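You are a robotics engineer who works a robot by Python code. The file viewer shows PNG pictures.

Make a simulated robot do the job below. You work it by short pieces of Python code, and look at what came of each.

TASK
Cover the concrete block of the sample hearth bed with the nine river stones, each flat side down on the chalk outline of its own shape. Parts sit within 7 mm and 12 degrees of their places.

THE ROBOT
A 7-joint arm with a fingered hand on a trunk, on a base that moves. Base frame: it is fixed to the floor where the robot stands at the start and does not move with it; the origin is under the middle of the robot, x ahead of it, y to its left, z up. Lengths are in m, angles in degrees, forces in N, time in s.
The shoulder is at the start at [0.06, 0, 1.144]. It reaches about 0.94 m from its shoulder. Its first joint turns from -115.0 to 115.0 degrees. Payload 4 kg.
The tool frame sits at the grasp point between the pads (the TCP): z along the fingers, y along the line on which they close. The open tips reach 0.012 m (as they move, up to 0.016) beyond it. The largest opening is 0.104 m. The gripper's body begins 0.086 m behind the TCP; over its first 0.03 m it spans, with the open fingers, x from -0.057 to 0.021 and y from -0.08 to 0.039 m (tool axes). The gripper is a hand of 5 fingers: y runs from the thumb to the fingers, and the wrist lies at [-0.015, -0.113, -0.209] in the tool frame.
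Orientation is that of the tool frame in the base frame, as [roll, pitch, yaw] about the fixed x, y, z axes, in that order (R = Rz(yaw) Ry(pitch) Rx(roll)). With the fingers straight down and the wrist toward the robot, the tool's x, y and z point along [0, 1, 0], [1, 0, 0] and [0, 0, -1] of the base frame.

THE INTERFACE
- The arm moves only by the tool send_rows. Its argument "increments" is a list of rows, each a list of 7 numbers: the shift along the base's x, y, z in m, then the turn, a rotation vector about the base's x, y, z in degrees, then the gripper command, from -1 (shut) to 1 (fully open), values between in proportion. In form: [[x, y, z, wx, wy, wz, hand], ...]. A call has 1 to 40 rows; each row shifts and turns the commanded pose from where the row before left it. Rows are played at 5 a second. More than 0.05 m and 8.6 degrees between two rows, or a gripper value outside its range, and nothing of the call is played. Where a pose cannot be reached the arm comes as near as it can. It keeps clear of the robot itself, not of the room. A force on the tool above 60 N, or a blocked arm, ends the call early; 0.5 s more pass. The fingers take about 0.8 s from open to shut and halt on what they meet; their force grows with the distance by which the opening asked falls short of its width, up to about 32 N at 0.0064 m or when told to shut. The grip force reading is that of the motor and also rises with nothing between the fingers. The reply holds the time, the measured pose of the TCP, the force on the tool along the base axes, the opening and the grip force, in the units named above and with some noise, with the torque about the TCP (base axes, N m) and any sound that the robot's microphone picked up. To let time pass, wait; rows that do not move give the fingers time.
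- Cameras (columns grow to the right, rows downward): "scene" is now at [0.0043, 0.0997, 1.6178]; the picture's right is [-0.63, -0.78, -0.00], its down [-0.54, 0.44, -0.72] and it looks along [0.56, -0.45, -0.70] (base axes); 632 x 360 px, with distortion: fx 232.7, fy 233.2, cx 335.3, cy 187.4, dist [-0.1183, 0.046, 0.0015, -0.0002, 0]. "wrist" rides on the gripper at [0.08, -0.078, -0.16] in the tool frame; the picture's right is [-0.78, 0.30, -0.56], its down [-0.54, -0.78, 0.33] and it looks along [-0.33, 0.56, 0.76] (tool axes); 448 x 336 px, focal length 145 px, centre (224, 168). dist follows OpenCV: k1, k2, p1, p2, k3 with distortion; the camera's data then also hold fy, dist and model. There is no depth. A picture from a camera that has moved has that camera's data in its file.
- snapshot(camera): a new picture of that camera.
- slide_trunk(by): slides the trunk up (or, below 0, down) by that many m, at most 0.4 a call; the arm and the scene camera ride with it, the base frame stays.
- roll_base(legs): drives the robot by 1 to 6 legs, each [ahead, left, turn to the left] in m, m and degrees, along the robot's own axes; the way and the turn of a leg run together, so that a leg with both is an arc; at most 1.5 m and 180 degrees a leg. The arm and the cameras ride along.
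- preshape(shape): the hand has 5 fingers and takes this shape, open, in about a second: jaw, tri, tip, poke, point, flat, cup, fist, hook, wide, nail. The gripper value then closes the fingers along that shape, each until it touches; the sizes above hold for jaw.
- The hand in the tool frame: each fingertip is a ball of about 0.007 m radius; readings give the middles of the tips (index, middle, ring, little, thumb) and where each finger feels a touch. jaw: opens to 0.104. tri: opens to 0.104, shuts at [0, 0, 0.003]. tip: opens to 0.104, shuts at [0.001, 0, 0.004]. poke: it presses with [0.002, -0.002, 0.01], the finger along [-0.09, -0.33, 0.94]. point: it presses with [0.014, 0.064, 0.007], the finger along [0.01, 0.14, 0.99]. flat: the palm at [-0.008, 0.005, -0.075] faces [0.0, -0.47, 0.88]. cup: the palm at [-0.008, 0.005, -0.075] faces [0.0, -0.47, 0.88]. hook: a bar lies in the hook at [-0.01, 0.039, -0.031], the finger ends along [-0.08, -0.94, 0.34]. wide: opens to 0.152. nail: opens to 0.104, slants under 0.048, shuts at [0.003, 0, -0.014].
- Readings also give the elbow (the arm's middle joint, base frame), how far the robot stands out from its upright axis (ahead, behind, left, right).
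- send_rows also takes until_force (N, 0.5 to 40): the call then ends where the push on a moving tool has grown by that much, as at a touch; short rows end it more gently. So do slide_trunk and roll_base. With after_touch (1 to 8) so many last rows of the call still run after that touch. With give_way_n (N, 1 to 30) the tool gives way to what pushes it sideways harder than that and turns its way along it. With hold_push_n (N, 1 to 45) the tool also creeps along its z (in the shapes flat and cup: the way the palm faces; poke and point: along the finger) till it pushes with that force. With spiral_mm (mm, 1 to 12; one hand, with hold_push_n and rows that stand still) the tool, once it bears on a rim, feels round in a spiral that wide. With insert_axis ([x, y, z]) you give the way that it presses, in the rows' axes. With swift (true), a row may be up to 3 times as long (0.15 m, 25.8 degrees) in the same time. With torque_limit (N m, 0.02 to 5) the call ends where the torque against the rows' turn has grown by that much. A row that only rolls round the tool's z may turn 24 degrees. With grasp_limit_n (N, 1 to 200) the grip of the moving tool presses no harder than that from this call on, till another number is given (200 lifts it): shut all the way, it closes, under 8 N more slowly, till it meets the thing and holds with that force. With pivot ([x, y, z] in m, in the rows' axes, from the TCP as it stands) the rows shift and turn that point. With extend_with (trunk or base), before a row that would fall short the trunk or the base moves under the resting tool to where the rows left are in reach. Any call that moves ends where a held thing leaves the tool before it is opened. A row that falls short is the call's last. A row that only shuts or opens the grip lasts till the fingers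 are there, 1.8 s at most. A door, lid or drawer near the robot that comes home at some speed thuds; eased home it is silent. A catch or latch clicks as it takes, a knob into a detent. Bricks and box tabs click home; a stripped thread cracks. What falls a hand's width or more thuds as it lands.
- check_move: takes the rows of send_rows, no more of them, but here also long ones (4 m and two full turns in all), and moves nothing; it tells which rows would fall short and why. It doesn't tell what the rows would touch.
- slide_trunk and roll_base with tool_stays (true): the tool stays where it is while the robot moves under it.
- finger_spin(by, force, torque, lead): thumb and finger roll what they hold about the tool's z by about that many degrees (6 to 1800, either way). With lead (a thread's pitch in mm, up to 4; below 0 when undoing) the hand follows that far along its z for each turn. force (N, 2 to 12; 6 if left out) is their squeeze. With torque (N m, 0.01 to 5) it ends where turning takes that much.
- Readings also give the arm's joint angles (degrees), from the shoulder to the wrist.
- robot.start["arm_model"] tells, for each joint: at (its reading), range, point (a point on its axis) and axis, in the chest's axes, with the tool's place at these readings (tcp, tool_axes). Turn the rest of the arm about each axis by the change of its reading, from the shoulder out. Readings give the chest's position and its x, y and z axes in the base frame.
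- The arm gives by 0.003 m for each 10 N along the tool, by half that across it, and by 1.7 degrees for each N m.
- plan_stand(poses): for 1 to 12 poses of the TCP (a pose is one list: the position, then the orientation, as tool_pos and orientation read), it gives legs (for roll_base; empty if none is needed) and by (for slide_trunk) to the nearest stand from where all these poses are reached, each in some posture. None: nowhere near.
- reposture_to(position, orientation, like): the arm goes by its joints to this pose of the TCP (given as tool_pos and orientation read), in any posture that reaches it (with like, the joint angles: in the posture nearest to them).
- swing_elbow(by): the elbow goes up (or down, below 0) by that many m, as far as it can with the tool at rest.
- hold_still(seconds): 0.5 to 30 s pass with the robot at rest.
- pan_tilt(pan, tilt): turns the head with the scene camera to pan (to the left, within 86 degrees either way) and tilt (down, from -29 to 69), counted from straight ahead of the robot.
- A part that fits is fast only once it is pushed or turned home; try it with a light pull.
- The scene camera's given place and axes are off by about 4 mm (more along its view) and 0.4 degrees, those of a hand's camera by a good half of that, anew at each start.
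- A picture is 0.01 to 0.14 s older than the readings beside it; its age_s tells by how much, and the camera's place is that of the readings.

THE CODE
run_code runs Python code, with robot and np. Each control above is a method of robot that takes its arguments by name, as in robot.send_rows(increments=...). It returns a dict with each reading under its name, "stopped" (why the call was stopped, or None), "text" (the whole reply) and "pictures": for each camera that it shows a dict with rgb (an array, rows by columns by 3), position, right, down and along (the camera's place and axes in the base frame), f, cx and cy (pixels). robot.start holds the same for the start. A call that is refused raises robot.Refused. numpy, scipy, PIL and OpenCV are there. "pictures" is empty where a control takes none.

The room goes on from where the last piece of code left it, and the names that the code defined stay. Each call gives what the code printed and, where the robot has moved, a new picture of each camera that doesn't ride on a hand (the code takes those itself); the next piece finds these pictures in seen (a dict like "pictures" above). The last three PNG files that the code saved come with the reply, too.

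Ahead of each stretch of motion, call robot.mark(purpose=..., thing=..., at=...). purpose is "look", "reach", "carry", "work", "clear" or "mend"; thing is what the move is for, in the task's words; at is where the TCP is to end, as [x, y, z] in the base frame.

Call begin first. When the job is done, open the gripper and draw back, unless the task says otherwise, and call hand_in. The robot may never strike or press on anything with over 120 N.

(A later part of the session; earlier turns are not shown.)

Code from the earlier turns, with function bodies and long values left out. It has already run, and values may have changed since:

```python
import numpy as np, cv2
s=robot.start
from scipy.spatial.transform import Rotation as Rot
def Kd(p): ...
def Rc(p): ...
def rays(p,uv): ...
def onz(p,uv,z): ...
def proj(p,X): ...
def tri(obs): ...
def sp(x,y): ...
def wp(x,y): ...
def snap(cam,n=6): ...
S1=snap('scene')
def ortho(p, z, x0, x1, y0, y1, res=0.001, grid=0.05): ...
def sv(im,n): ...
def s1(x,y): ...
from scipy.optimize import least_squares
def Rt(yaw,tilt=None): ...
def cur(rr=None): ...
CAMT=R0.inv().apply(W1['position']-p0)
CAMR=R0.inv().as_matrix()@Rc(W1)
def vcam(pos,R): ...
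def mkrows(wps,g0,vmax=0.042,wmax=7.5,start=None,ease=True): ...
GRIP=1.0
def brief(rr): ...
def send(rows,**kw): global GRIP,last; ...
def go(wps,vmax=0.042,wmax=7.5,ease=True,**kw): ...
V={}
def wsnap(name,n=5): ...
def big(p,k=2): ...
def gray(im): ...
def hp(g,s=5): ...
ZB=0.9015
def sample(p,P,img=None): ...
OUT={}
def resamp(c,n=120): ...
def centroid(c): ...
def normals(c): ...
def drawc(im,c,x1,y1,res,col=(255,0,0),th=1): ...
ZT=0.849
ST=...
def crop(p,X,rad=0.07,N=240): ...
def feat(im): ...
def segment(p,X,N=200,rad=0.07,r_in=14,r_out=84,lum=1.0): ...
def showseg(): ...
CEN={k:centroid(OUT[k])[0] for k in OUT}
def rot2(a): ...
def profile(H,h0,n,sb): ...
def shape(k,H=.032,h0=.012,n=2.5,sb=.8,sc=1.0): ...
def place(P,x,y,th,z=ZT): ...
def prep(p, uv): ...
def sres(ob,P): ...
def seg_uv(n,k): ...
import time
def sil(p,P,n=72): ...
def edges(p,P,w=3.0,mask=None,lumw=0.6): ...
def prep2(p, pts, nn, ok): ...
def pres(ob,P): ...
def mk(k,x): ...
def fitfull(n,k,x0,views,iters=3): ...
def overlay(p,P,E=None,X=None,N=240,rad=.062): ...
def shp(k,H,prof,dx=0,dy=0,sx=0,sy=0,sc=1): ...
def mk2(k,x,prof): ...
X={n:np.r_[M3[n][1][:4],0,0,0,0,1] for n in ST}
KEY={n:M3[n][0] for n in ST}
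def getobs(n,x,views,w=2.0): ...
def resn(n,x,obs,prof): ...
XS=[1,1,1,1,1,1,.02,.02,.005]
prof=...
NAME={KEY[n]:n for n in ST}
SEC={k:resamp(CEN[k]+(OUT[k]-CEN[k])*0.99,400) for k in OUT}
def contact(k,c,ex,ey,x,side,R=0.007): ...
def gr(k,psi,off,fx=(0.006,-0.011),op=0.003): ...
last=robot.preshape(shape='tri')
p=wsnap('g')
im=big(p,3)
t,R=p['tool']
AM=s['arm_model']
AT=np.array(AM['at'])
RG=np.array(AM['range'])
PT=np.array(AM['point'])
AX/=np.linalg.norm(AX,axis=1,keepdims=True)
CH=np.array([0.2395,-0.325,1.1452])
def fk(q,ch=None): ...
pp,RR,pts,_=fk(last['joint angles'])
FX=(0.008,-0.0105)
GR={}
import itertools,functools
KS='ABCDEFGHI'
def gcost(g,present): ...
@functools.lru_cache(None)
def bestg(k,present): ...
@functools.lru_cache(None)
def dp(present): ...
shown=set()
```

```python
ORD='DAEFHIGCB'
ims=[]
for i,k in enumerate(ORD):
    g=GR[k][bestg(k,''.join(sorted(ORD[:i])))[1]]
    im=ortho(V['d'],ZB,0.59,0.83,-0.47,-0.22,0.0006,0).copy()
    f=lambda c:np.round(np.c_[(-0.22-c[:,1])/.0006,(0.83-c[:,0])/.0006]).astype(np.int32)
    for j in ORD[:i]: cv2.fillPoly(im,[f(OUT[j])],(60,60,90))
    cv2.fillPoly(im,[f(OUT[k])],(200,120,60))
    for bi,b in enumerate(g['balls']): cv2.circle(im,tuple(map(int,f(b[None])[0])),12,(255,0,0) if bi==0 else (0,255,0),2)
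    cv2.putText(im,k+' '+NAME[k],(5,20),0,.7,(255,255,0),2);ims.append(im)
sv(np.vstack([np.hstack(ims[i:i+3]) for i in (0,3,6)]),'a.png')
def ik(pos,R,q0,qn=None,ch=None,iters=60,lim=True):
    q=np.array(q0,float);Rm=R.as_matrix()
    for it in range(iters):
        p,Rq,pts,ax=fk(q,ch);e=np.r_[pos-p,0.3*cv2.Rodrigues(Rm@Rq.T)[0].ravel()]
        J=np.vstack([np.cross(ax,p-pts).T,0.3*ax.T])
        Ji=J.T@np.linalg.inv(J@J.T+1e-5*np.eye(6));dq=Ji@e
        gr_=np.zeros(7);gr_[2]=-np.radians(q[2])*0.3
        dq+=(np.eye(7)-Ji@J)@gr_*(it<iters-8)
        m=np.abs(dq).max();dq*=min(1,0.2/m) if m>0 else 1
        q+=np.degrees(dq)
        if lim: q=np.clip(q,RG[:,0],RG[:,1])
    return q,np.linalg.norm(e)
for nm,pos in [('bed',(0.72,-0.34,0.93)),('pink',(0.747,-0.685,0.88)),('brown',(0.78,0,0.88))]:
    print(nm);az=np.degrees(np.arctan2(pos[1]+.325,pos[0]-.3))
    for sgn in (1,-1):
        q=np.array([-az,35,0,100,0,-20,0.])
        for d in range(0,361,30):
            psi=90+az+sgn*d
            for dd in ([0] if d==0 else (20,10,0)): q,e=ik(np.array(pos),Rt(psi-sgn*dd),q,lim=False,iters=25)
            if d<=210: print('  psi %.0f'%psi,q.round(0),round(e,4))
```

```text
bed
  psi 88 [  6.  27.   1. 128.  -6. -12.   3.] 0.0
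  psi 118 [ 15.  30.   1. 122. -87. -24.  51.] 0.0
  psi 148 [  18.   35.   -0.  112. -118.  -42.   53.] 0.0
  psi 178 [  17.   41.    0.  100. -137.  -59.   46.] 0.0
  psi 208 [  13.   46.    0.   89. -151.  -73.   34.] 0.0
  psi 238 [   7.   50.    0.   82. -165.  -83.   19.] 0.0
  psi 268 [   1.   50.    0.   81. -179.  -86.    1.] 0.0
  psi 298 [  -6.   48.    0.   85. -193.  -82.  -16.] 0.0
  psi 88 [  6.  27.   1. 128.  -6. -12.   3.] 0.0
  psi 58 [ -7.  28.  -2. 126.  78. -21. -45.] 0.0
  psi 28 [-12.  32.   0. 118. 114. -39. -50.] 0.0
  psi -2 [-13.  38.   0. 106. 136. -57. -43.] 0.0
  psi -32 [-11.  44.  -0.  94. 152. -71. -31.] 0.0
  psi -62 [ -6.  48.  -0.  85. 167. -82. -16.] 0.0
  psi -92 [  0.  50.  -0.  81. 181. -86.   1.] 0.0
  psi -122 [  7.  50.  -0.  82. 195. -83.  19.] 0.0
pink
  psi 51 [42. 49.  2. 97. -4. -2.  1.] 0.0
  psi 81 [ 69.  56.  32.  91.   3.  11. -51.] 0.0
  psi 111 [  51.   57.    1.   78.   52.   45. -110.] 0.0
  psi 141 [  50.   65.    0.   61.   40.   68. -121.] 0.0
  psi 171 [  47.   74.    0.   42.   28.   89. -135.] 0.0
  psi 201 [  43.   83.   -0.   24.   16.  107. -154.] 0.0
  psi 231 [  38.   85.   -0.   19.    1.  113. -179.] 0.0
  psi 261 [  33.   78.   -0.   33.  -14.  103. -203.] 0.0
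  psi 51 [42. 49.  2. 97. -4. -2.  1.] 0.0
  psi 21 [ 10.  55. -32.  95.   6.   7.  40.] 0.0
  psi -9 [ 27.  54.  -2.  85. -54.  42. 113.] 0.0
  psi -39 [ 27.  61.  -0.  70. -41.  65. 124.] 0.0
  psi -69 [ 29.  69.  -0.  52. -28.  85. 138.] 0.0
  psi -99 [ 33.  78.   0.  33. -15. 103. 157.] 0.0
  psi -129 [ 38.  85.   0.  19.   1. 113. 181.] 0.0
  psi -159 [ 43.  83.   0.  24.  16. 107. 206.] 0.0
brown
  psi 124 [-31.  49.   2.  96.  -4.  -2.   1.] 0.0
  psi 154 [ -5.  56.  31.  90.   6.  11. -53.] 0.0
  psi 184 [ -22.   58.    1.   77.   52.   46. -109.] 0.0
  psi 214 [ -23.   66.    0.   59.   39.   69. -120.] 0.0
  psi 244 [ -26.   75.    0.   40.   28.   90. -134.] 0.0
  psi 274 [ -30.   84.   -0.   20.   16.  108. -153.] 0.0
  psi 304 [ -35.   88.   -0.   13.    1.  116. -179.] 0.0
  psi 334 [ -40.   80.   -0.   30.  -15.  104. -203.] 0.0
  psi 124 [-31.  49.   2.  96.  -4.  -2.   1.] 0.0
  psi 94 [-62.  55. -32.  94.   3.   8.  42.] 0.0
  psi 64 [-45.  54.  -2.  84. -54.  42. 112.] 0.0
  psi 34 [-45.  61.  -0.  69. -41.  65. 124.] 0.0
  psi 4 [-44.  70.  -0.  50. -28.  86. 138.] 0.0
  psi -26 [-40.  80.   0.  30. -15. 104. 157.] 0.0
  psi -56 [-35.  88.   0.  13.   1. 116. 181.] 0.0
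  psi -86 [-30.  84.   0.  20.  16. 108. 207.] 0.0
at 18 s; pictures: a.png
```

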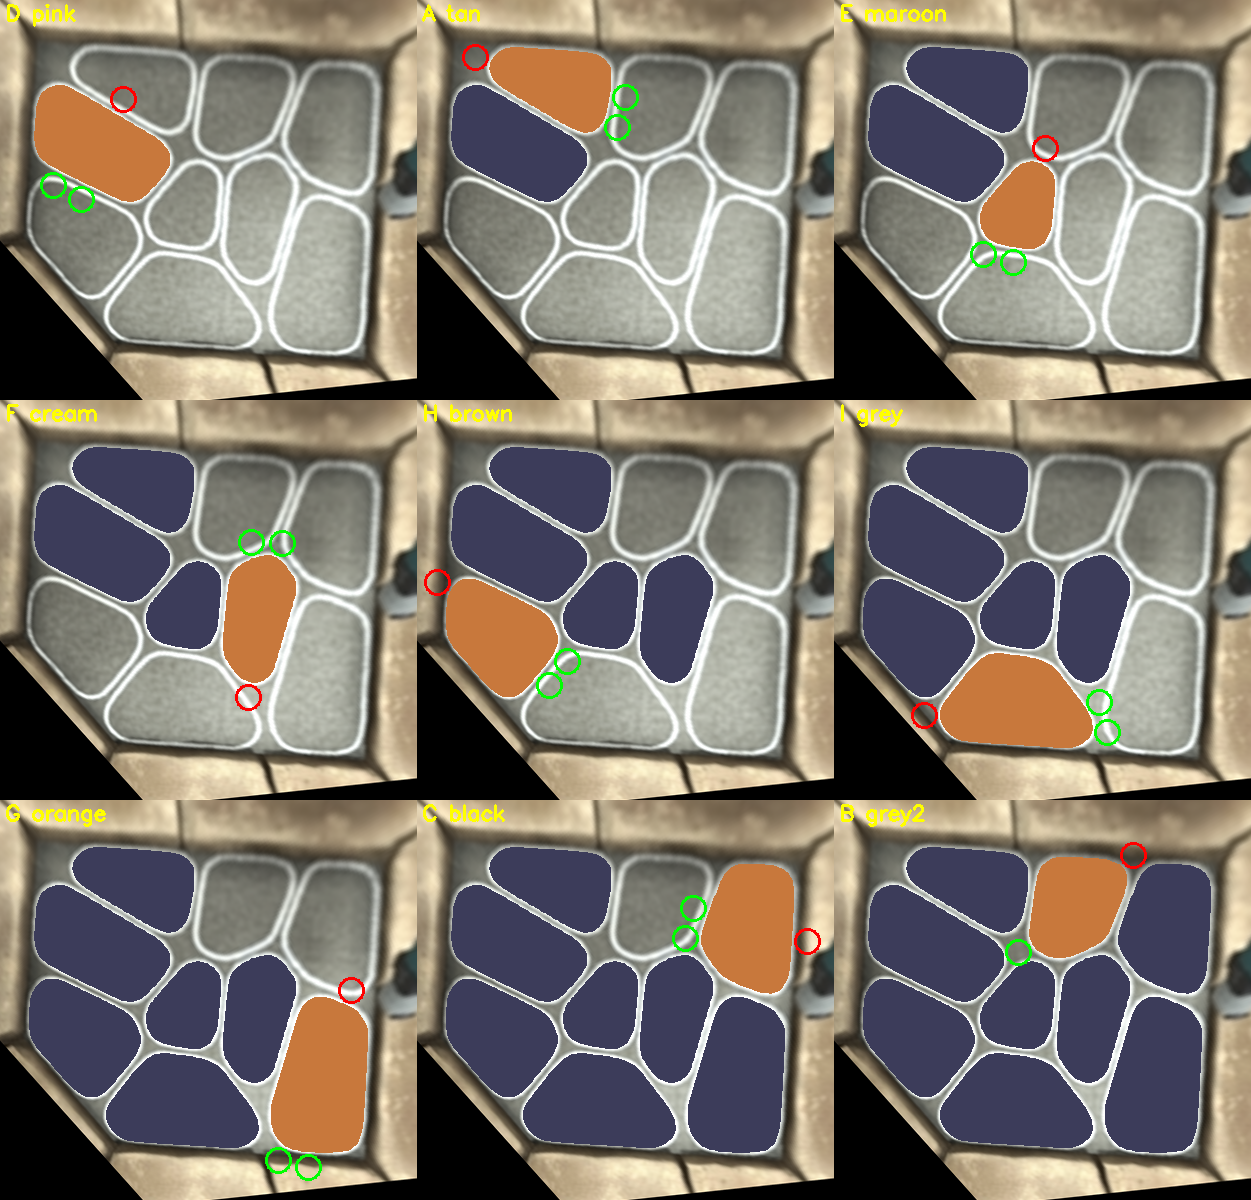

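```python
ZG=0.027  # TCP above the stone's underside (ball middles 3.5 mm lower)
def nominal(xy): return 90+np.degrees(np.arctan2(xy[1]+.325,xy[0]-.3))
def wrapn(psi,xy): n=nominal(xy);return n+(psi-n+180)%360-180
STAND=np.array([np.array([1.01,-0.26,1.113])*(1-a)+np.array([0.979,-0.677,1.113])*a+b*np.array([0.11,0,-0.26]) for a in np.linspace(0,1,22) for b in np.linspace(0,1,14)]+[[x,y,z] for y,x0 in((-0.34,0.985),(-0.595,0.97)) for x,z in zip(np.linspace(x0,x0+.045,10),np.linspace(.85,1.055,10))])
BODY=[(np.array([0.08,-0.078,-0.16]),.035),(np.array([-0.015,-0.113,-0.209]),.06),(np.array([-0.015,-0.03,-0.11]),.06),(np.array([0,0.055,-0.05]),.025),(np.array([0,-0.06,-0.05]),.025)]
def obst(pos,psi):
    R=Rt(psi);return min(np.linalg.norm(STAND-(np.array(pos)+R.apply(b)),axis=1).min()-r_ for b,r_ in BODY)
def reachcost(xy,z,psi):
    d=abs(wrapn(psi,xy)-nominal(xy));w=np.r_[xy,z]+Rt(psi).apply([-0.015,-0.113,-0.209]);wd=np.linalg.norm(w-[0.3,-0.325,1.145])
    o=min(obst([*xy,z+dz],psi) for dz in(0,.045,.09))
    return max(0,d-100)*0.15+max(0,d-135)*0.5+(100 if d>150 else 0)+max(0,wd-0.64)*300+(100 if wd>0.675 else 0)+max(0,0.04-o)*500
RC={}
for k in KS:
    n=NAME[k]
    for psi in range(0,360,4):
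        pl=wrapn(psi,CEN[k]);pk=wrapn(psi+X[n][2],X[n][:2]/1000)
        RC[k,psi]=(reachcost(CEN[k],ZB+ZG,pl)+reachcost(X[n][:2]/1000,ZT+ZG,pk)+abs(pl-pk)*0.02,pk,pl)
def gcost(g,present):
    m=min([g['cl'][j] for j in present]+[1])
    return g['cost']+max(0,0.003-m)*2500+max(0,-m)*8000+RC[g['k'],g['psi']][0]
bestg.cache_clear();dp.cache_clear()
@functools.lru_cache(None)
def dp(present):
    if len(present)==9: return [(0,'')]
    out=[]
    for k in KS:
        if k in present: continue
        c,_=bestg(k,present)
        out+=[(c**2+c2,k+o) for c2,o in dp(''.join(sorted(present+k)))]
    return sorted(out)[:600]
def showord(o):
    for i,k in enumerate(o):
        cc,j=bestg(k,''.join(sorted(o[:i])));g=GR[k][j]
        print('   ',k,NAME[k],g['mode'],'cost %.0f (reach %.0f) pick %.0f place %.0f off %.0f w %.0f fr %.0f dv %.1f clear %.1f'%(cc,*RC[k,g['psi']],g['off']*1e3,g['w']*1e3,g['fr'],g['dv']*1e3,1e3*min([g['cl'][j] for j in o[:i]]+[.099])))
shown={}
for c,o in dp(''):
    sig=tuple(bestg(k,''.join(sorted(o[:o.index(k)])))[1] for k in KS)
    shown.setdefault(sig,[]).append((o,round(c)))
for sig,l in list(shown.items())[:5]:
    print(l[0][1],[o for o,c in l][:30]);showord(l[0][0])
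```

```text
3597 ['AFEIGCHDB', 'AFEIGHCDB', 'AFEIHDGCB', 'AFEIHGCDB', 'FAEIGCHDB', 'FAEIGHCDB', 'FAEIHDGCB', 'FAEIHGCDB', 'FEAIGCHDB', 'FEAIGHCDB', 'FEAIHDGCB', 'FEAIHGCDB', 'FEIAGCHDB', 'FEIAGHCDB', 'FEIAHDGCB', 'FEIAHGCDB', 'FEIGACHDB', 'FEIGAHCDB', 'FEIGCAHDB', 'FEIGCHADB', 'FEIGHACDB', 'FEIGHCADB', 'FEIHADGCB', 'FEIHAGCDB', 'FEIHGACDB', 'FEIHGCADB', 'AFEIGHDCB', 'AFEIHGDCB', 'FAEIGHDCB', 'FAEIHGDCB']
    A tan tri cost 10 (reach 3) pick 9 place 172 off -2 w 69 fr 2 dv -1.9 clear 99.0
    F cream tri cost 10 (reach 2) pick 74 place 168 off 2 w 36 fr 5 dv -2.1 clear 35.7
    E maroon tri cost 9 (reach 3) pick 29 place 80 off -2 w 49 fr 3 dv -0.4 clear 5.5
    I grey tri cost 20 (reach 2) pick 73 place 172 off 8 w 87 fr 1 dv 3.2 clear 24.6
    G orange tri cost 19 (reach 5) pick 244 place 80 off 2 w 89 fr 1 dv 2.4 clear 9.9
    C black tri cost 11 (reach 4) pick -33 place 172 off 4 w 50 fr 1 dv 2.3 clear 3.9
    H brown tri cost 17 (reach 1) pick 86 place 56 off -2 w 50 fr 9 dv -2.2 clear 4.5
    D pink tri cost 38 (reach 4) pick -28 place 180 off 2 w 75 fr 24 dv -3.8 clear 2.8
    B grey2 tip cost 27 (reach 2) pick 132 place 40 off 0 w 70 fr 10 dv 0.0 clear 0.7
3661 ['FEIHDGCAB', 'FEIGCHDAB', 'FEIGHCDAB', 'FEIGHDACB', 'FEIGHDCAB', 'FEIHGCDAB', 'FEIHGDACB', 'FEIHGDCAB', 'FEIHDAGCB', 'FEIHDGACB']
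    F cream tri cost 10 (reach 2) pick 74 place 168 off 2 w 36 fr 5 dv -2.1 clear 99.0
    E maroon tri cost 9 (reach 3) pick 29 place 80 off -2 w 49 fr 3 dv -0.4 clear 7.9
    I grey tri cost 20 (reach 2) pick 73 place 172 off 8 w 87 fr 1 dv 3.2 clear 24.6
    H brown tri cost 17 (reach 1) pick 86 place 56 off -2 w 50 fr 9 dv -2.2 clear 4.5
    D pink tri cost 38 (reach 4) pick -28 place 180 off 2 w 75 fr 24 dv -3.8 clear 2.8
    G orange tri cost 19 (reach 5) pick 244 place 80 off 2 w 89 fr 1 dv 2.4 clear 9.9
    C black tri cost 11 (reach 4) pick -33 place 172 off 4 w 50 fr 1 dv 2.3 clear 3.9
    A tan tri cost 13 (reach 3) pick -11 place 152 off 6 w 72 fr 3 dv 0.9 clear 5.1
    B grey2 tip cost 27 (reach 2) pick 132 place 40 off 0 w 70 fr 10 dv 0.0 clear 0.7
3883 ['AFHDEIGCB', 'AHDFEIGCB', 'AHFDEIGCB', 'FAHDEIGCB', 'FHADEIGCB', 'HADFEIGCB', 'HAFDEIGCB', 'HFADEIGCB']
    A tan tri cost 10 (reach 3) pick 9 place 172 off -2 w 69 fr 2 dv -1.9 clear 99.0
    F cream tri cost 10 (reach 2) pick 74 place 168 off 2 w 36 fr 5 dv -2.1 clear 35.7
    H brown tri cost 7 (reach 1) pick 170 place 140 off -2 w 69 fr 2 dv -1.9 clear 47.2
    D pink tri cost 18 (reach 7) pick -68 place 140 off 0 w 83 fr 2 dv -1.5 clear 13.0
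    E maroon tri cost 9 (reach 3) pick 29 place 80 off -2 w 49 fr 3 dv -0.4 clear 5.3
    I grey tri cost 45 (reach 2) pick 89 place 188 off 10 w 79 fr 21 dv -7.9 clear 5.6
    G orange tri cost 19 (reach 5) pick 244 place 80 off 2 w 89 fr 1 dv 2.4 clear 9.9
    C black tri cost 11 (reach 4) pick -33 place 172 off 4 w 50 fr 1 dv 2.3 clear 3.9
    B grey2 tip cost 27 (reach 2) pick 132 place 40 off 0 w 70 fr 10 dv 0.0 clear 0.7
3895 ['AHDEIFGCB', 'HADEIFGCB']
    A tan tri cost 10 (reach 3) pick 9 place 172 off -2 w 69 fr 2 dv -1.9 clear 99.0
    H brown tri cost 7 (reach 1) pick 170 place 140 off -2 w 69 fr 2 dv -1.9 clear 50.9
    D pink tri cost 18 (reach 7) pick -68 place 140 off 0 w 83 fr 2 dv -1.5 clear 13.0
    E maroon tri cost 9 (reach 3) pick 29 place 80 off -2 w 49 fr 3 dv -0.4 clear 5.3
    I grey tri cost 29 (reach 5) pick 109 place 208 off -2 w 70 fr 15 dv -5.8 clear 12.6
    F cream tri cost 36 (reach 14) pick 2 place 96 off 2 w 69 fr 15 dv -4.7 clear 2.6
    G orange tri cost 19 (reach 5) pick 244 place 80 off 2 w 89 fr 1 dv 2.4 clear 9.9
    C black tri cost 11 (reach 4) pick -33 place 172 off 4 w 50 fr 1 dv 2.3 clear 3.9
    B grey2 tip cost 27 (reach 2) pick 132 place 40 off 0 w 70 fr 10 dv 0.0 clear 0.7
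3907 ['ADFEHIGCB', 'ADFHEIGCB', 'ADHFEIGCB', 'AFDEHIGCB', 'AFDHEIGCB', 'FADEHIGCB', 'FADHEIGCB']
    A tan tri cost 10 (reach 3) pick 9 place 172 off -2 w 69 fr 2 dv -1.9 clear 99.0
    D pink tri cost 18 (reach 7) pick -68 place 140 off 0 w 83 fr 2 dv -1.5 clear 13.0
    F cream tri cost 10 (reach 2) pick 74 place 168 off 2 w 36 fr 5 dv -2.1 clear 23.4
    E maroon tri cost 9 (reach 3) pick 29 place 80 off -2 w 49 fr 3 dv -0.4 clear 5.3
    H brown tri cost 8 (reach 1) pick 174 place 144 off -2 w 68 fr 2 dv -3.3 clear 4.3
    I grey tri cost 45 (reach 2) pick 89 place 188 off 10 w 79 fr 21 dv -7.9 clear 5.6
    G orange tri cost 19 (reach 5) pick 244 place 80 off 2 w 89 fr 1 dv 2.4 clear 9.9
    C black tri cost 11 (reach 4) pick -33 place 172 off 4 w 50 fr 1 dv 2.3 clear 3.9
    B grey2 tip cost 27 (reach 2) pick 132 place 40 off 0 w 70 fr 10 dv 0.0 clear 0.7
at 18 s; pictures: none, as the robot has not moved
```

```python
t0=time.time()
SEC={k:resamp(OUT[k]-0.0005*normals(OUT[k])*np.sign(((OUT[k]-CEN[k])*normals(OUT[k])).sum()),300) for k in OUT}
GR={}
for k in OUT:
    L=[]
    for mode,fx in (('tri',FX),('tip',(0.0,))):
        for psi in range(0,360,4):
            if RC[k,psi][0]>40: continue
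            for off in (np.arange(-0.016,0.0161,0.002) if mode=='tri' else np.arange(-0.006,0.0061,0.001)):
                g=gr(k,psi,off,fx)
                if g and g['fr']<24 and g['w']<0.095:
                    g['mode']=mode;g['cost']=g['fr']+abs(off-(0.001 if mode=='tri' else 0))*(500 if mode=='tri' else 2000)+(abs(g['dv'])*600)+0.2*abs(g['aT'])+0.3*max(0,max(map(abs,g['aF']))-30)+max(0,g['w']-0.072)*400+(8 if mode=='tip' else 0);L.append(g)
    GR[k]=L
bestg.cache_clear();dp.cache_clear()
shown={}
for c,o in dp(''):
    sig=tuple(bestg(k,''.join(sorted(o[:o.index(k)])))[1] for k in KS)
    shown.setdefault(sig,[]).append((o,round(c)))
def draword(o,gs=None,fn='a.png'):
    ims=[]
    for i,k in enumerate(o):
        g=gs[k] if gs else GR[k][bestg(k,''.join(sorted(o[:i])))[1]]
        im=ortho(V['d'],ZB,0.59,0.83,-0.47,-0.22,0.0006,0).copy()
        f=lambda c:np.round(np.c_[(-0.22-c[:,1])/.0006,(0.83-c[:,0])/.0006]).astype(np.int32)
        for j in o[:i]: cv2.fillPoly(im,[f(OUT[j])],(60,60,90))
        cv2.fillPoly(im,[f(OUT[k])],(200,120,60))
        for bi,b in enumerate(g['balls']): cv2.circle(im,tuple(map(int,f(b[None])[0])),12,(255,0,0) if bi==0 else (0,255,0),2)
        cv2.putText(im,k+' '+NAME[k],(5,20),0,.7,(255,255,0),2);ims.append(im)
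    sv(np.vstack([np.hstack(ims[i:i+3]) for i in (0,3,6)]),fn)
for sig,l in list(shown.items())[:6]:
    print(l[0][1],[o for o,c in l][:30]);showord(l[0][0])
draword(dp('')[0][1]);print(time.time()-t0)
```

```text
2855 ['ACBFEIHDG', 'ACBFEIHGD', 'ACFBEIHDG', 'ACFBEIHGD', 'AFCBEIHDG', 'AFCBEIHGD', 'CABFEIHDG', 'CABFEIHGD', 'CAFBEIHDG', 'CAFBEIHGD', 'CFABEIHDG', 'CFABEIHGD', 'FACBEIHDG', 'FACBEIHGD', 'FCABEIHDG', 'FCABEIHGD', 'ACBFEIGHD', 'ACFBEIGHD', 'AFCBEIGHD', 'CABFEIGHD', 'CAFBEIGHD', 'CFABEIGHD', 'FACBEIGHD', 'FCABEIGHD']
    A tan tri cost 11 (reach 3) pick 9 place 172 off -2 w 68 fr 3 dv -2.0 clear 99.0
    C black tri cost 10 (reach 4) pick -29 place 176 off 2 w 49 fr 3 dv 3.5 clear 43.9
    B grey2 tri cost 10 (reach 2) pick 144 place 52 off 0 w 64 fr 5 dv -4.8 clear 3.6
    F cream tri cost 9 (reach 2) pick 74 place 168 off -8 w 37 fr 1 dv -1.5 clear 4.9
    E maroon tri cost 21 (reach 1) pick 61 place 112 off 0 w 42 fr 14 dv -7.1 clear 3.6
    I grey tri cost 13 (reach 2) pick 73 place 172 off 8 w 86 fr 0 dv 3.2 clear 24.7
    H brown tri cost 14 (reach 1) pick 86 place 56 off -4 w 50 fr 7 dv -1.9 clear 2.8
    D pink tri cost 34 (reach 4) pick -28 place 180 off 2 w 75 fr 21 dv -3.9 clear 2.8
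    G orange tri cost 23 (reach 3) pick 156 place -8 off -14 w 53 fr 5 dv -1.1 clear 0.9
3025 ['AFHDEIGCB', 'AHDFEIGCB', 'AHFDEIGCB', 'FAHDEIGCB', 'FHADEIGCB', 'HADFEIGCB', 'HAFDEIGCB', 'HFADEIGCB']
    A tan tri cost 11 (reach 3) pick 9 place 172 off -2 w 68 fr 3 dv -2.0 clear 99.0
    F cream tri cost 9 (reach 2) pick 74 place 168 off -8 w 37 fr 1 dv -1.5 clear 28.5
    H brown tri cost 6 (reach 1) pick 170 place 140 off -4 w 69 fr 2 dv 0.0 clear 45.9
    D pink tri cost 15 (reach 7) pick -68 place 140 off 0 w 83 fr 2 dv -1.5 clear 13.1
    E maroon tri cost 9 (reach 2) pick 33 place 84 off -4 w 49 fr 4 dv 0.5 clear 4.8
    I grey tri cost 33 (reach 2) pick 81 place 180 off 12 w 84 fr 6 dv -5.3 clear 0.1
    G orange tri cost 15 (reach 5) pick 244 place 80 off 4 w 90 fr 0 dv 1.6 clear 8.2
    C black tri cost 10 (reach 4) pick -29 place 176 off 2 w 49 fr 3 dv 3.5 clear 3.4
    B grey2 tip cost 32 (reach 2) pick 132 place 40 off 0 w 70 fr 14 dv 0.0 clear 1.0
3029 ['ADFEHIGCB', 'ADFHEIGCB', 'ADHFEIGCB', 'AFDEHIGCB', 'AFDHEIGCB', 'FADEHIGCB', 'FADHEIGCB']
    A tan tri cost 11 (reach 3) pick 9 place 172 off -2 w 68 fr 3 dv -2.0 clear 99.0
    D pink tri cost 15 (reach 7) pick -68 place 140 off 0 w 83 fr 2 dv -1.5 clear 13.1
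    F cream tri cost 9 (reach 2) pick 74 place 168 off -8 w 37 fr 1 dv -1.5 clear 21.7
    E maroon tri cost 9 (reach 2) pick 33 place 84 off -4 w 49 fr 4 dv 0.5 clear 4.8
    H brown tri cost 6 (reach 1) pick 178 place 148 off -6 w 69 fr 1 dv -1.3 clear 3.8
    I grey tri cost 33 (reach 2) pick 81 place 180 off 12 w 84 fr 6 dv -5.3 clear 0.1
    G orange tri cost 15 (reach 5) pick 244 place 80 off 4 w 90 fr 0 dv 1.6 clear 8.2
    C black tri cost 10 (reach 4) pick -29 place 176 off 2 w 49 fr 3 dv 3.5 clear 3.4
    B grey2 tip cost 32 (reach 2) pick 132 place 40 off 0 w 70 fr 14 dv 0.0 clear 1.0
3035 ['FHDAEIGCB', 'FHDEAIGCB', 'FHDEIAGCB', 'FHDEIGACB', 'FHDEIGCAB', 'HDAFEIGCB', 'HDFAEIGCB', 'HDFEAIGCB', 'HDFEIAGCB', 'HDFEIGACB', 'HDFEIGCAB', 'HFDAEIGCB', 'HFDEAIGCB', 'HFDEIAGCB', 'HFDEIGACB', 'HFDEIGCAB']
    F cream tri cost 9 (reach 2) pick 74 place 168 off -8 w 37 fr 1 dv -1.5 clear 99.0
    H brown tri cost 6 (reach 1) pick 170 place 140 off -4 w 69 fr 2 dv 0.0 clear 45.9
    D pink tri cost 15 (reach 7) pick -68 place 140 off 0 w 83 fr 2 dv -1.5 clear 14.7
    A tan tri cost 12 (reach 3) pick -11 place 152 off 6 w 72 fr 5 dv 1.0 clear 5.2
    E maroon tri cost 9 (reach 2) pick 33 place 84 off -4 w 49 fr 4 dv 0.5 clear 4.8
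    I grey tri cost 33 (reach 2) pick 81 place 180 off 12 w 84 fr 6 dv -5.3 clear 0.1
    G orange tri cost 15 (reach 5) pick 244 place 80 off 4 w 90 fr 0 dv 1.6 clear 8.2
    C black tri cost 10 (reach 4) pick -29 place 176 off 2 w 49 fr 3 dv 3.5 clear 3.4
    B grey2 tip cost 32 (reach 2) pick 132 place 40 off 0 w 70 fr 14 dv 0.0 clear 1.0
3039 ['DAFEHIGCB', 'DAFHEIGCB', 'DAHFEIGCB', 'DFAEHIGCB', 'DFAHEIGCB', 'DFEAHIGCB', 'DFEHAIGCB', 'DFEHIAGCB', 'DFEHIGACB', 'DFEHIGCAB', 'DFHAEIGCB', 'DFHEAIGCB', 'DFHEIAGCB', 'DFHEIGACB', 'DFHEIGCAB', 'DHAFEIGCB', 'DHFAEIGCB', 'DHFEAIGCB', 'DHFEIAGCB', 'DHFEIGACB', 'DHFEIGCAB', 'FDAEHIGCB', 'FDAHEIGCB', 'FDEAHIGCB', 'FDEHAIGCB', 'FDEHIAGCB', 'FDEHIGACB', 'FDEHIGCAB', 'FDHAEIGCB', 'FDHEAIGCB']
    D pink tri cost 15 (reach 7) pick -68 place 140 off 0 w 83 fr 2 dv -1.5 clear 99.0
    A tan tri cost 12 (reach 3) pick -11 place 152 off 6 w 72 fr 5 dv 1.0 clear 5.2
    F cream tri cost 9 (reach 2) pick 74 place 168 off -8 w 37 fr 1 dv -1.5 clear 21.7
    E maroon tri cost 9 (reach 2) pick 33 place 84 off -4 w 49 fr 4 dv 0.5 clear 4.8
    H brown tri cost 6 (reach 1) pick 178 place 148 off -6 w 69 fr 1 dv -1.3 clear 3.8
    I grey tri cost 33 (reach 2) pick 81 place 180 off 12 w 84 fr 6 dv -5.3 clear 0.1
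    G orange tri cost 15 (reach 5) pick 244 place 80 off 4 w 90 fr 0 dv 1.6 clear 8.2
    C black tri cost 10 (reach 4) pick -29 place 176 off 2 w 49 fr 3 dv 3.5 clear 3.4
    B grey2 tip cost 32 (reach 2) pick 132 place 40 off 0 w 70 fr 14 dv 0.0 clear 1.0
3083 ['AFEIGCHDB', 'AFEIGHCDB', 'AFEIHDGCB', 'AFEIHGCDB', 'FAEIGCHDB', 'FAEIGHCDB', 'FAEIHDGCB', 'FAEIHGCDB', 'FEAIGCHDB', 'FEAIGHCDB', 'FEAIHDGCB', 'FEAIHGCDB', 'FEIAGCHDB', 'FEIAGHCDB', 'FEIAHDGCB', 'FEIAHGCDB', 'FEIGACHDB', 'FEIGAHCDB', 'FEIGCAHDB', 'FEIGCHADB', 'FEIGHACDB', 'FEIGHCADB', 'FEIHADGCB', 'FEIHAGCDB', 'FEIHGACDB', 'FEIHGCADB', 'AFEIGHDCB', 'AFEIHGDCB', 'FAEIGHDCB', 'FAEIHGDCB']
    A tan tri cost 11 (reach 3) pick 9 place 172 off -2 w 68 fr 3 dv -2.0 clear 99.0
    F cream tri cost 9 (reach 2) pick 74 place 168 off -8 w 37 fr 1 dv -1.5 clear 28.5
    E maroon tri cost 8 (reach 2) pick 33 place 84 off -2 w 48 fr 3 dv -1.4 clear 5.6
    I grey tri cost 13 (reach 2) pick 73 place 172 off 8 w 86 fr 0 dv 3.2 clear 24.7
    G orange tri cost 15 (reach 5) pick 244 place 80 off 4 w 90 fr 0 dv 1.6 clear 8.2
    C black tri cost 10 (reach 4) pick -29 place 176 off 2 w 49 fr 3 dv 3.5 clear 3.4
    H brown tri cost 14 (reach 1) pick 86 place 56 off -4 w 50 fr 7 dv -1.9 clear 2.8
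    D pink tri cost 33 (reach 4) pick -28 place 180 off 2 w 75 fr 21 dv -3.9 clear 3.0
    B grey2 tip cost 32 (reach 2) pick 132 place 40 off 0 w 70 fr 14 dv 0.0 clear 1.0
18.823856592178345
at 18 s; pictures: a.png
```

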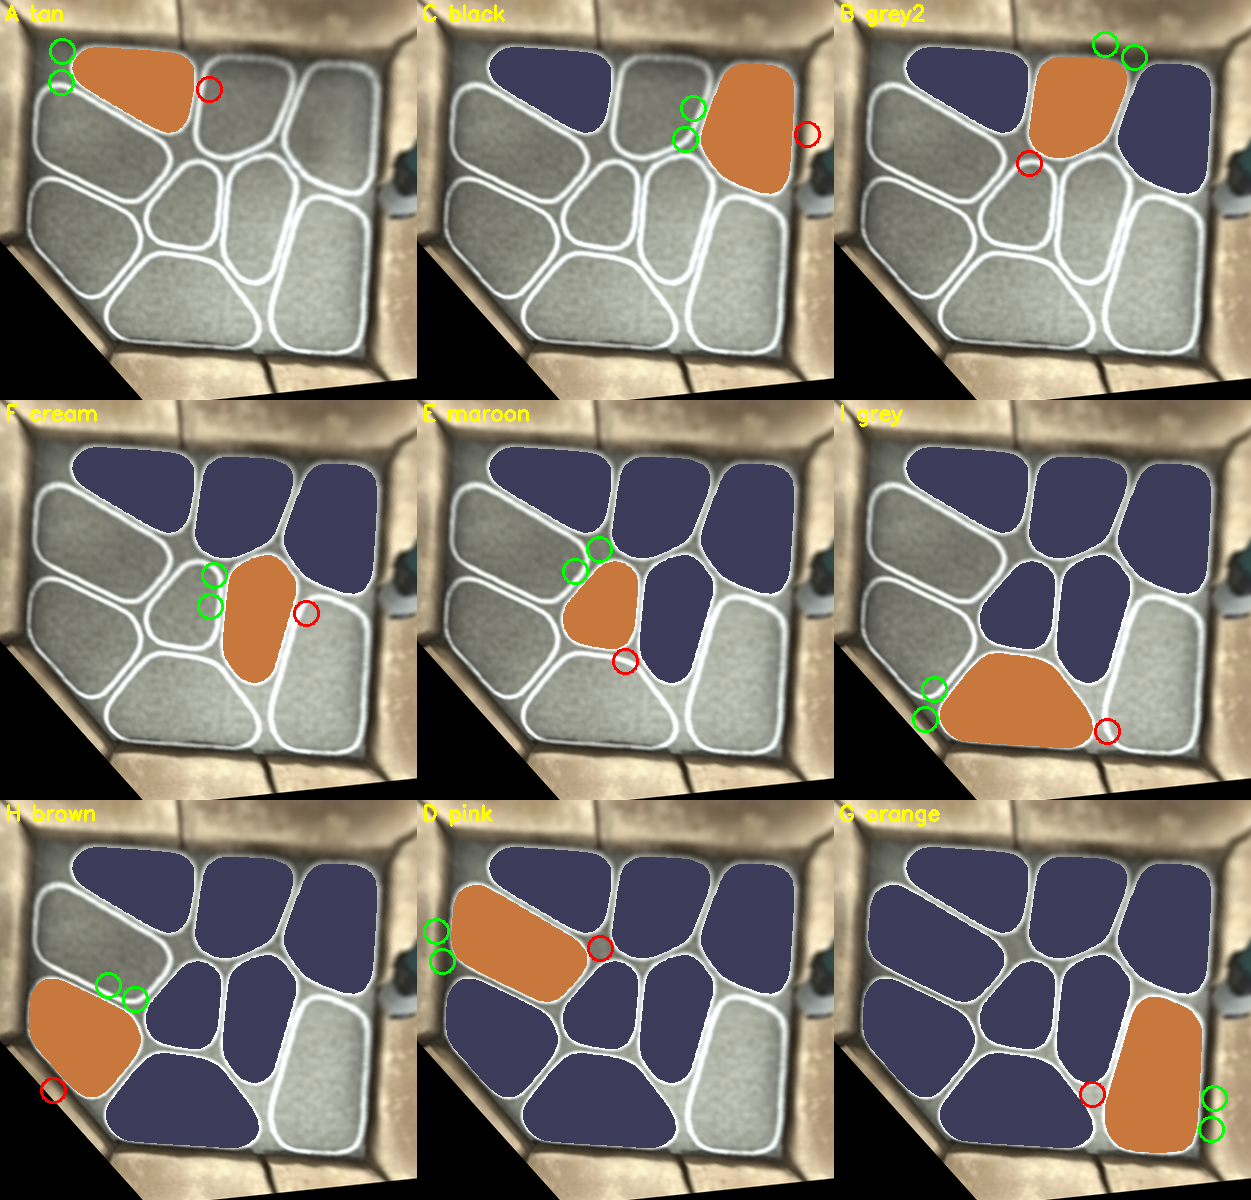

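```python
ps=[robot.snapshot(camera='wrist') for i in range(6)]
print(ps[0]['text'],ps[0]['taken'])
for q in ps: print(q['pictures']['wrist']['position'],q['pictures']['wrist']['along'],q['pictures']['wrist']['age_s'])
print(np.abs(ps[0]['pictures']['wrist']['rgb'].astype(int)-ps[1]['pictures']['wrist']['rgb']).mean())
for k in 'abcdefg':
    p=V[k];t,R=p['tool'];print(k,R.inv().apply(p['position']-t).round(4),np.degrees(Rot.from_matrix((R.inv().as_matrix()@Rc(p))@CAMR.T).as_rotvec()).round(2))
def showg(g,present):
    print(g['k'],NAME[g['k']],'psi %d off %.0f w %.0f fr %.0f aT %.0f aF %s dv %.1f clear %.1f'%(g['psi'],g['off']*1e3,g['w']*1e3,g['fr'],g['aT'],np.round(g['aF']),g['dv']*1e3,1e3*min([g['cl'][j] for j in present]+[.099])))
for k,rng,pr in [('H',range(132,153,4),''),('D',range(308,333,4),'H'),('A',range(144,177,4),'HD')]:
    for psi in rng:
        L=[gr(k,psi,off,FX) for off in np.arange(-.008,.0081,.001)];L=[g for g in L if g]
        g=min(L,key=lambda g:g['fr']+abs(g['off'])*500+abs(g['dv'])*600+.2*abs(g['aT']));showg(g,pr)
def chk(wps,start=None):
    p,R=start or cur();rows=[]
    for pos,psi0,psi1 in wps:
        n=max(1,int(np.ceil(abs(psi1-psi0)/60)))
        for i in range(n): rows.append([*map(float,(np.array(pos)-p)/n),0,0,float(psi1-psi0)/n,1])
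        p=np.array(pos)
    c=robot.check_move(increments=rows);print(c['text'][:600])
chk([((0.782,0,0.93),90.5,170),((0.782,0,0.876),170,170),((0.782,0,0.98),170,170),((0.69,-0.27,0.98),170,140),((0.69,-0.27,0.928),140,140),((0.69,-0.27,0.98),140,140),((0.747,-0.685,0.96),140,112),((0.747,-0.685,0.876),112,112),((0.747,-0.685,0.98),112,112),((0.743,-0.278,0.98),112,-40),((0.743,-0.278,0.928),-40,-40),((0.743,-0.278,0.98),-40,-40),((0.629,-0.545,0.96),-40,-11),((0.629,-0.545,0.876),-11,-11),((0.629,-0.545,0.98),-11,-11),((0.78,-0.304,0.98),-11,152),((0.78,-0.304,0.928),152,152)])
```

```text
taken 
[0.6487 0.0536 1.1332] [ 0.564  -0.333  -0.7556] 0.03
[0.6487 0.0536 1.1332] [ 0.564  -0.333  -0.7556] 0.03
[0.6487 0.0536 1.1332] [ 0.564  -0.333  -0.7556] 0.03
[0.6487 0.0536 1.1332] [ 0.564  -0.333  -0.7556] 0.03
[0.6487 0.0536 1.1332] [ 0.564  -0.333  -0.7556] 0.03
[0.6487 0.0536 1.1332] [ 0.564  -0.333  -0.7556] 0.03
5.529250372023809
a [ 0.0793 -0.0785 -0.1601] [0.05 0.02 0.11]
b [ 0.0816 -0.0784 -0.16  ] [ 0.09 -0.   -0.03]
c [ 0.08   -0.0777 -0.1589] [ 0.08  0.   -0.04]
d [ 0.0791 -0.0788 -0.1603] [-0.04  0.02 -0.13]
e [ 0.0809 -0.0796 -0.1583] [-0.09 -0.02 -0.02]
f [ 0.0791 -0.0784 -0.1581] [ 0.02 -0.01  0.09]
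g [ 0.079  -0.0784 -0.1595] [ 0.01 -0.13  0.04]
H brown psi 132 off 0 w 70 fr 6 aT -6 aF [ 27. -30.] dv -0.2 clear 99.0
H brown psi 136 off 0 w 69 fr 4 aT -2 aF [ 29. -22.] dv -2.2 clear 99.0
H brown psi 140 off -3 w 69 fr 3 aT 0 aF [ 26. -24.] dv -1.0 clear 99.0
H brown psi 144 off -1 w 67 fr 1 aT 4 aF [ 29. -12.] dv -4.2 clear 99.0
H brown psi 148 off -6 w 69 fr 1 aT 1 aF [ 23. -20.] dv -1.3 clear 99.0
H brown psi 152 off -7 w 68 fr 1 aT 2 aF [ 20. -17.] dv -1.6 clear 99.0
D pink psi 308 off -3 w 77 fr 10 aT 5 aF [  4. -52.] dv 8.5 clear -8.5
D pink psi 312 off -1 w 82 fr 5 aT 2 aF [  7. -41.] dv 4.2 clear -4.2
D pink psi 316 off 2 w 85 fr 4 aT 1 aF [  5. -23.] dv 1.2 clear 2.6
D pink psi 320 off 4 w 85 fr 2 aT 4 aF [ 2. -7.] dv 0.9 clear 8.3
D pink psi 324 off 6 w 86 fr 1 aT 1 aF [ 11. -11.] dv 0.7 clear 13.8
D pink psi 328 off 8 w 85 fr 2 aT 4 aF [22. -7.] dv -0.1 clear 19.3
D pink psi 332 off 8 w 84 fr 5 aT -2 aF [ 29. -14.] dv -1.0 clear 22.8
A tan psi 144 off 5 w 68 fr 6 aT 2 aF [  9. -48.] dv 6.7 clear 13.2
A tan psi 148 off 5 w 70 fr 2 aT -1 aF [ 16. -45.] dv 4.3 clear 9.9
A tan psi 152 off 7 w 73 fr 2 aT 1 aF [ 32. -25.] dv -0.1 clear 4.1
A tan psi 156 off 7 w 71 fr 6 aT -3 aF [ 38. -21.] dv -2.7 clear 0.0
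A tan psi 160 off -1 w 68 fr 6 aT -8 aF [ 15. -40.] dv 4.4 clear 5.4
A tan psi 164 off -1 w 69 fr 5 aT -5 aF [ 25. -34.] dv 1.9 clear 1.6
A tan psi 168 off -3 w 69 fr 2 aT -2 aF [ 27. -37.] dv 1.8 clear 0.0
A tan psi 172 off -2 w 68 fr 3 aT -1 aF [ 36. -28.] dv -2.0 clear -4.6
A tan psi 176 off -5 w 69 fr 4 aT -0 aF [ 33. -31.] dv -0.9 clear -4.9
every row is in reach
fingertips at the last pose, as now bent (base frame): [[0.8, -0.25, 0.924], [0.816, -0.258, 0.923], [0.799, -0.324, 0.98], [0.808, -0.331, 0.984], [0.753, -0.358, 0.924]]
at 18 s; pictures: scene
```

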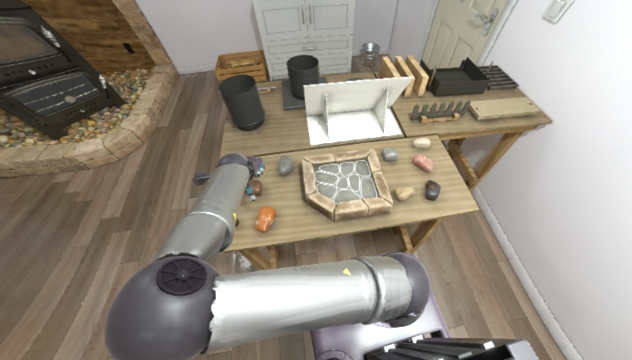

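```python
CAMT=np.array([0.0798,-0.0785,-0.1597])
def gv(w): return float(np.clip(w/0.104*2-1,-1,1))
def ex_(psi): a=np.radians(psi);return np.array([np.cos(a),np.sin(a)])
def pickpose(n,g):
    x=X[n];loc=g['tcp']-0.001*ex_(g['psi'])-CEN[g['k']]
    xy=x[:2]/1000+rot2(x[2])@loc;return xy,wrapn(g['psi']+x[2],xy)
def yawof(R): v=R.apply([1,0,0]);return np.degrees(np.arctan2(v[1],v[0]))
PSI=90.5
def gop(wps,vmax=0.042,wmax=7.5,**kw):
    """wps: (pos, psi(unwrapped), grip). Splits big turns so the direction is kept."""
    global PSI
    p,R=cur();out=[];g0=GRIP;psi0=PSI+(yawof(R)-PSI+180)%360-180
    for pos,psi,g in wps:
        pos=np.array(pos,float);g=g0 if g is None else g;n=max(1,int(np.ceil(abs(psi-psi0)/60)))
        for i in range(1,n+1): a=i/n;out.append((p+(pos-p)*a,Rt(psi0+(psi-psi0)*a),g0+(g-g0)*a))
        p,psi0,g0=pos,psi,g
    rows=mkrows(out,GRIP,vmax,wmax,ease=kw.pop('ease',True))
    if kw.pop('check',False):
        c=robot.check_move(increments=rows)
        if 'every row is in reach' not in c['text']: print('NOT SENT',c['text']);return None
    PSI=psi0
    return send(rows,**kw)
def handmask(p):
    m=np.zeros((336,448),np.uint8)
    cv2.fillPoly(m,[np.array([[256,146],[268,138],[290,148],[352,198],[400,198],[448,212],[448,336],[345,336],[306,280],[308,262],[275,222],[250,185]])],1)
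    c=vcam([0,0,0],Rot.identity());T=p['tips']
    def cap(a,b,ra,rb):
        for t in np.linspace(0,1,14):
            q=a+(b-a)*t;u=proj(c,q)[0];d=(q-c['position'])@c['along'];cv2.circle(m,(int(round(u[0])),int(round(u[1]))),int(145*(ra+(rb-ra)*t)/d+1.5),1,-1)
    for i in(0,1):
        k=np.array([T[i][0],max(T[i][1]+0.004,0.04),-0.045]);cap(T[i],k,.010,.011);cap(k,np.array([T[i][0],0.035,-0.085]),.011,.012)
    k=np.array([0.002,min(T[4][1]-0.003,-0.04),-0.035]);cap(T[4]+[0,-.002,0],k,.011,.013);cap(k,np.array([0.0,-0.035,-0.085]),.013,.019)
    return m
_ws=wsnap
def wsnap(name,n=6):
    p=_ws(name,n);p['mask']=handmask(p)
    Rk=Rot.from_matrix(Rc(p)@CAMR.T);tk=p['position']-Rk.apply(CAMT)
    t,R=p['tool'];p['toolm']=((t+tk)/2,Rot.from_rotvec(.5*(Rk*R.inv()).as_rotvec())*R)
    return p
def stone(n,x=None,z=ZT):
    x=X[n] if x is None else x;P=mk2(KEY[n],x,prof);P[:,2]+=z-ZT;return P
def refit(n,views,wts=None,w=(4,2.5,2)):
    x=X[n].copy()
    for ww in w:
        obs,E=getobs(n,x,views,ww)
        if wts:
            for ob,a in zip(obs,wts): ob['w']=a
        rr=least_squares(lambda x:resn(n,x,obs,prof),x,loss='soft_l1',f_scale=.6,x_scale=XS,max_nfev=15);x=rr.x
    return x,E,np.sqrt(np.mean(rr.fun**2))
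def fitpose(n,v,x0,z=ZT,w=(5,3,2),extra=None):
    x=np.array(x0,float);p=V[v]
    for ww in w:
        mask=p['mask'] if extra is None else (p['mask']|extra)
        E=edges(p,stone(n,x,z),w=ww,mask=mask);ob=prep2(p,*E)
        rr=least_squares(lambda y:np.r_[pres(ob,stone(n,np.r_[y,x[3:]],z)),(y-np.array(x0[:3]))/10],x[:3],loss='soft_l1',f_scale=.5);x[:3]=rr.x
    return x,E,np.median(np.abs(rr.fun))
def zoom(p,Ps=(),Es=(),c=(205,185),hw=(110,100),k=5,lines=(),mask=True):
    x0,y0=int(c[0]-hw[0]),int(c[1]-hw[1]);M=np.array([[k,0,-k*x0],[0,k,-k*y0]],float)
    im=np.clip(cv2.warpAffine(p['rgbf'].astype(np.float32),M,(2*hw[0]*k,2*hw[1]*k),flags=cv2.INTER_CUBIC),0,255).astype(np.uint8)
    f=lambda u:np.round((u-[x0,y0])*k*16).astype(np.int32)
    for P in Ps: cv2.polylines(im,[f(sil(p,P))],True,(255,0,0),1,cv2.LINE_AA,4)
    for L in lines: cv2.polylines(im,[f(proj(p,L))],True,(0,200,0),1,cv2.LINE_AA,4)
    for E in Es:
        for q in E[0][E[2]]: cv2.circle(im,tuple(int(t) for t in np.round((q-[x0,y0])*k)),1,(0,255,255),-1)
    if mask and 'mask' in p:
        for cc in cv2.findContours(p['mask'],cv2.RETR_EXTERNAL,cv2.CHAIN_APPROX_NONE)[0]: cv2.polylines(im,[f(cc[:,0].astype(float))],True,(255,255,0),1,cv2.LINE_AA,4)
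    return im
G={}
G['H']=gr('H',140,-0.002,FX)
n='brown';g=G['H'];xy,psi=pickpose(n,g);print(xy,psi)
robot.mark(purpose='reach',thing='brown river stone',at=[*map(float,xy),ZT+ZG])
gop([((*xy,0.925),psi,gv(g['w']+0.026))],check=True)
p=wsnap('H1');print(last['fingertips'])
x,E,e=fitpose(n,'H1',X[n]);print(X[n][:3],x[:3],e)
sv(zoom(p,[stone(n,x)],[E]),'a.png')
```

```text
[ 0.7851505  -0.00118911] 170.11208784799612
t 21.5 pos [0.7857, -0.0046, 0.9215] ori [-179.9, -0.4, 169.9] F [-0.1, 0.5, 0.3] w 0.0943 gf 0.1 q [-29.4, 49.8, -9.4, 83.4, 62.6, 42.6, -101.8] stop None
    joints allow a turn about the tool's z of [200.0, -100.0]
[[0.0092, 0.054, 0.0043], [-0.0091, 0.0549, 0.0044], [-0.0253, -0.0068, -0.0556], [-0.0372, -0.0076, -0.0603], [-0.0002, -0.0546, 0.0033]]
[781.8149107   -2.85485094  30.11208785] [782.18057759  -2.81974832  29.09551447] 0.43544869341012593
at 21 s; pictures: scene, a.png
```

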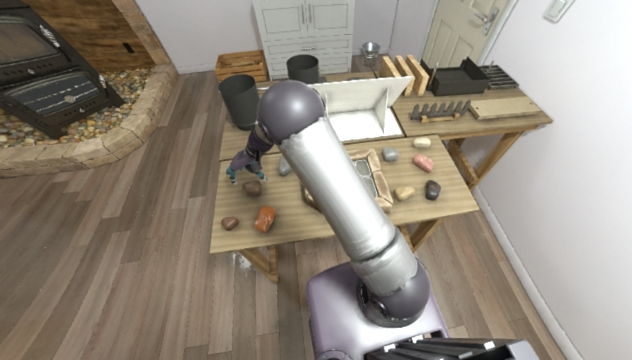

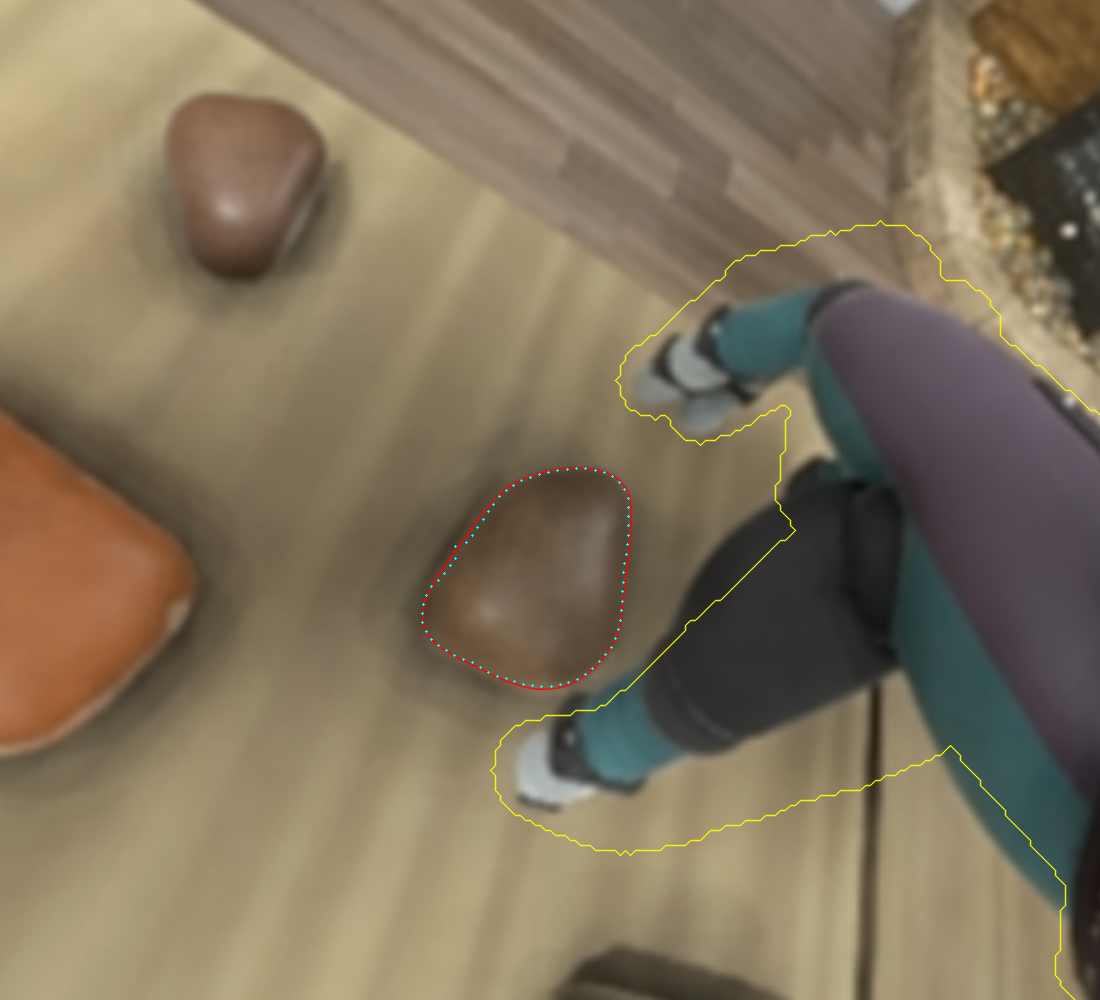

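```python
print(p['toolm'][0])
X[n][:3]=(X[n][:3]+x[:3])/2
xy,psi=pickpose(n,g);print(xy,psi)
gop([((*xy,ZT+ZG),psi,None)],vmax=0.02)
p=wsnap('H2');print(p['toolm'][0],last['fingertips'])
x,E,e=fitpose(n,'H2',X[n]);print(X[n][:3],x[:3],e)
sv(zoom(p,[stone(n,x)],[E]),'a.png')
```

```text
[ 0.78478491 -0.00452668  0.92146433]
[ 0.78534798 -0.00120121] 169.60380116136673
t 22.8 pos [0.7856, 0.0023, 0.8781] ori [-180.0, 0.1, 169.9] F [-0.1, 0.3, -0.1] w 0.0943 gf 0.0 q [-27.8, 55.0, -6.2, 82.3, 65.1, 38.6, -106.4] stop None
    joints allow a turn about the tool's z of [210.0, -110.0]
[0.78610527 0.00167068 0.87831535] [[0.0092, 0.054, 0.0043], [-0.0091, 0.0549, 0.0044], [-0.0253, -0.0068, -0.0556], [-0.0372, -0.0076, -0.0603], [-0.0002, -0.0546, 0.0033]]
[781.99774414  -2.83729963  29.60380116] [783.10943447  -1.57161193  25.22589752] 0.626346096667757
at 23 s; pictures: scene, a.png
```

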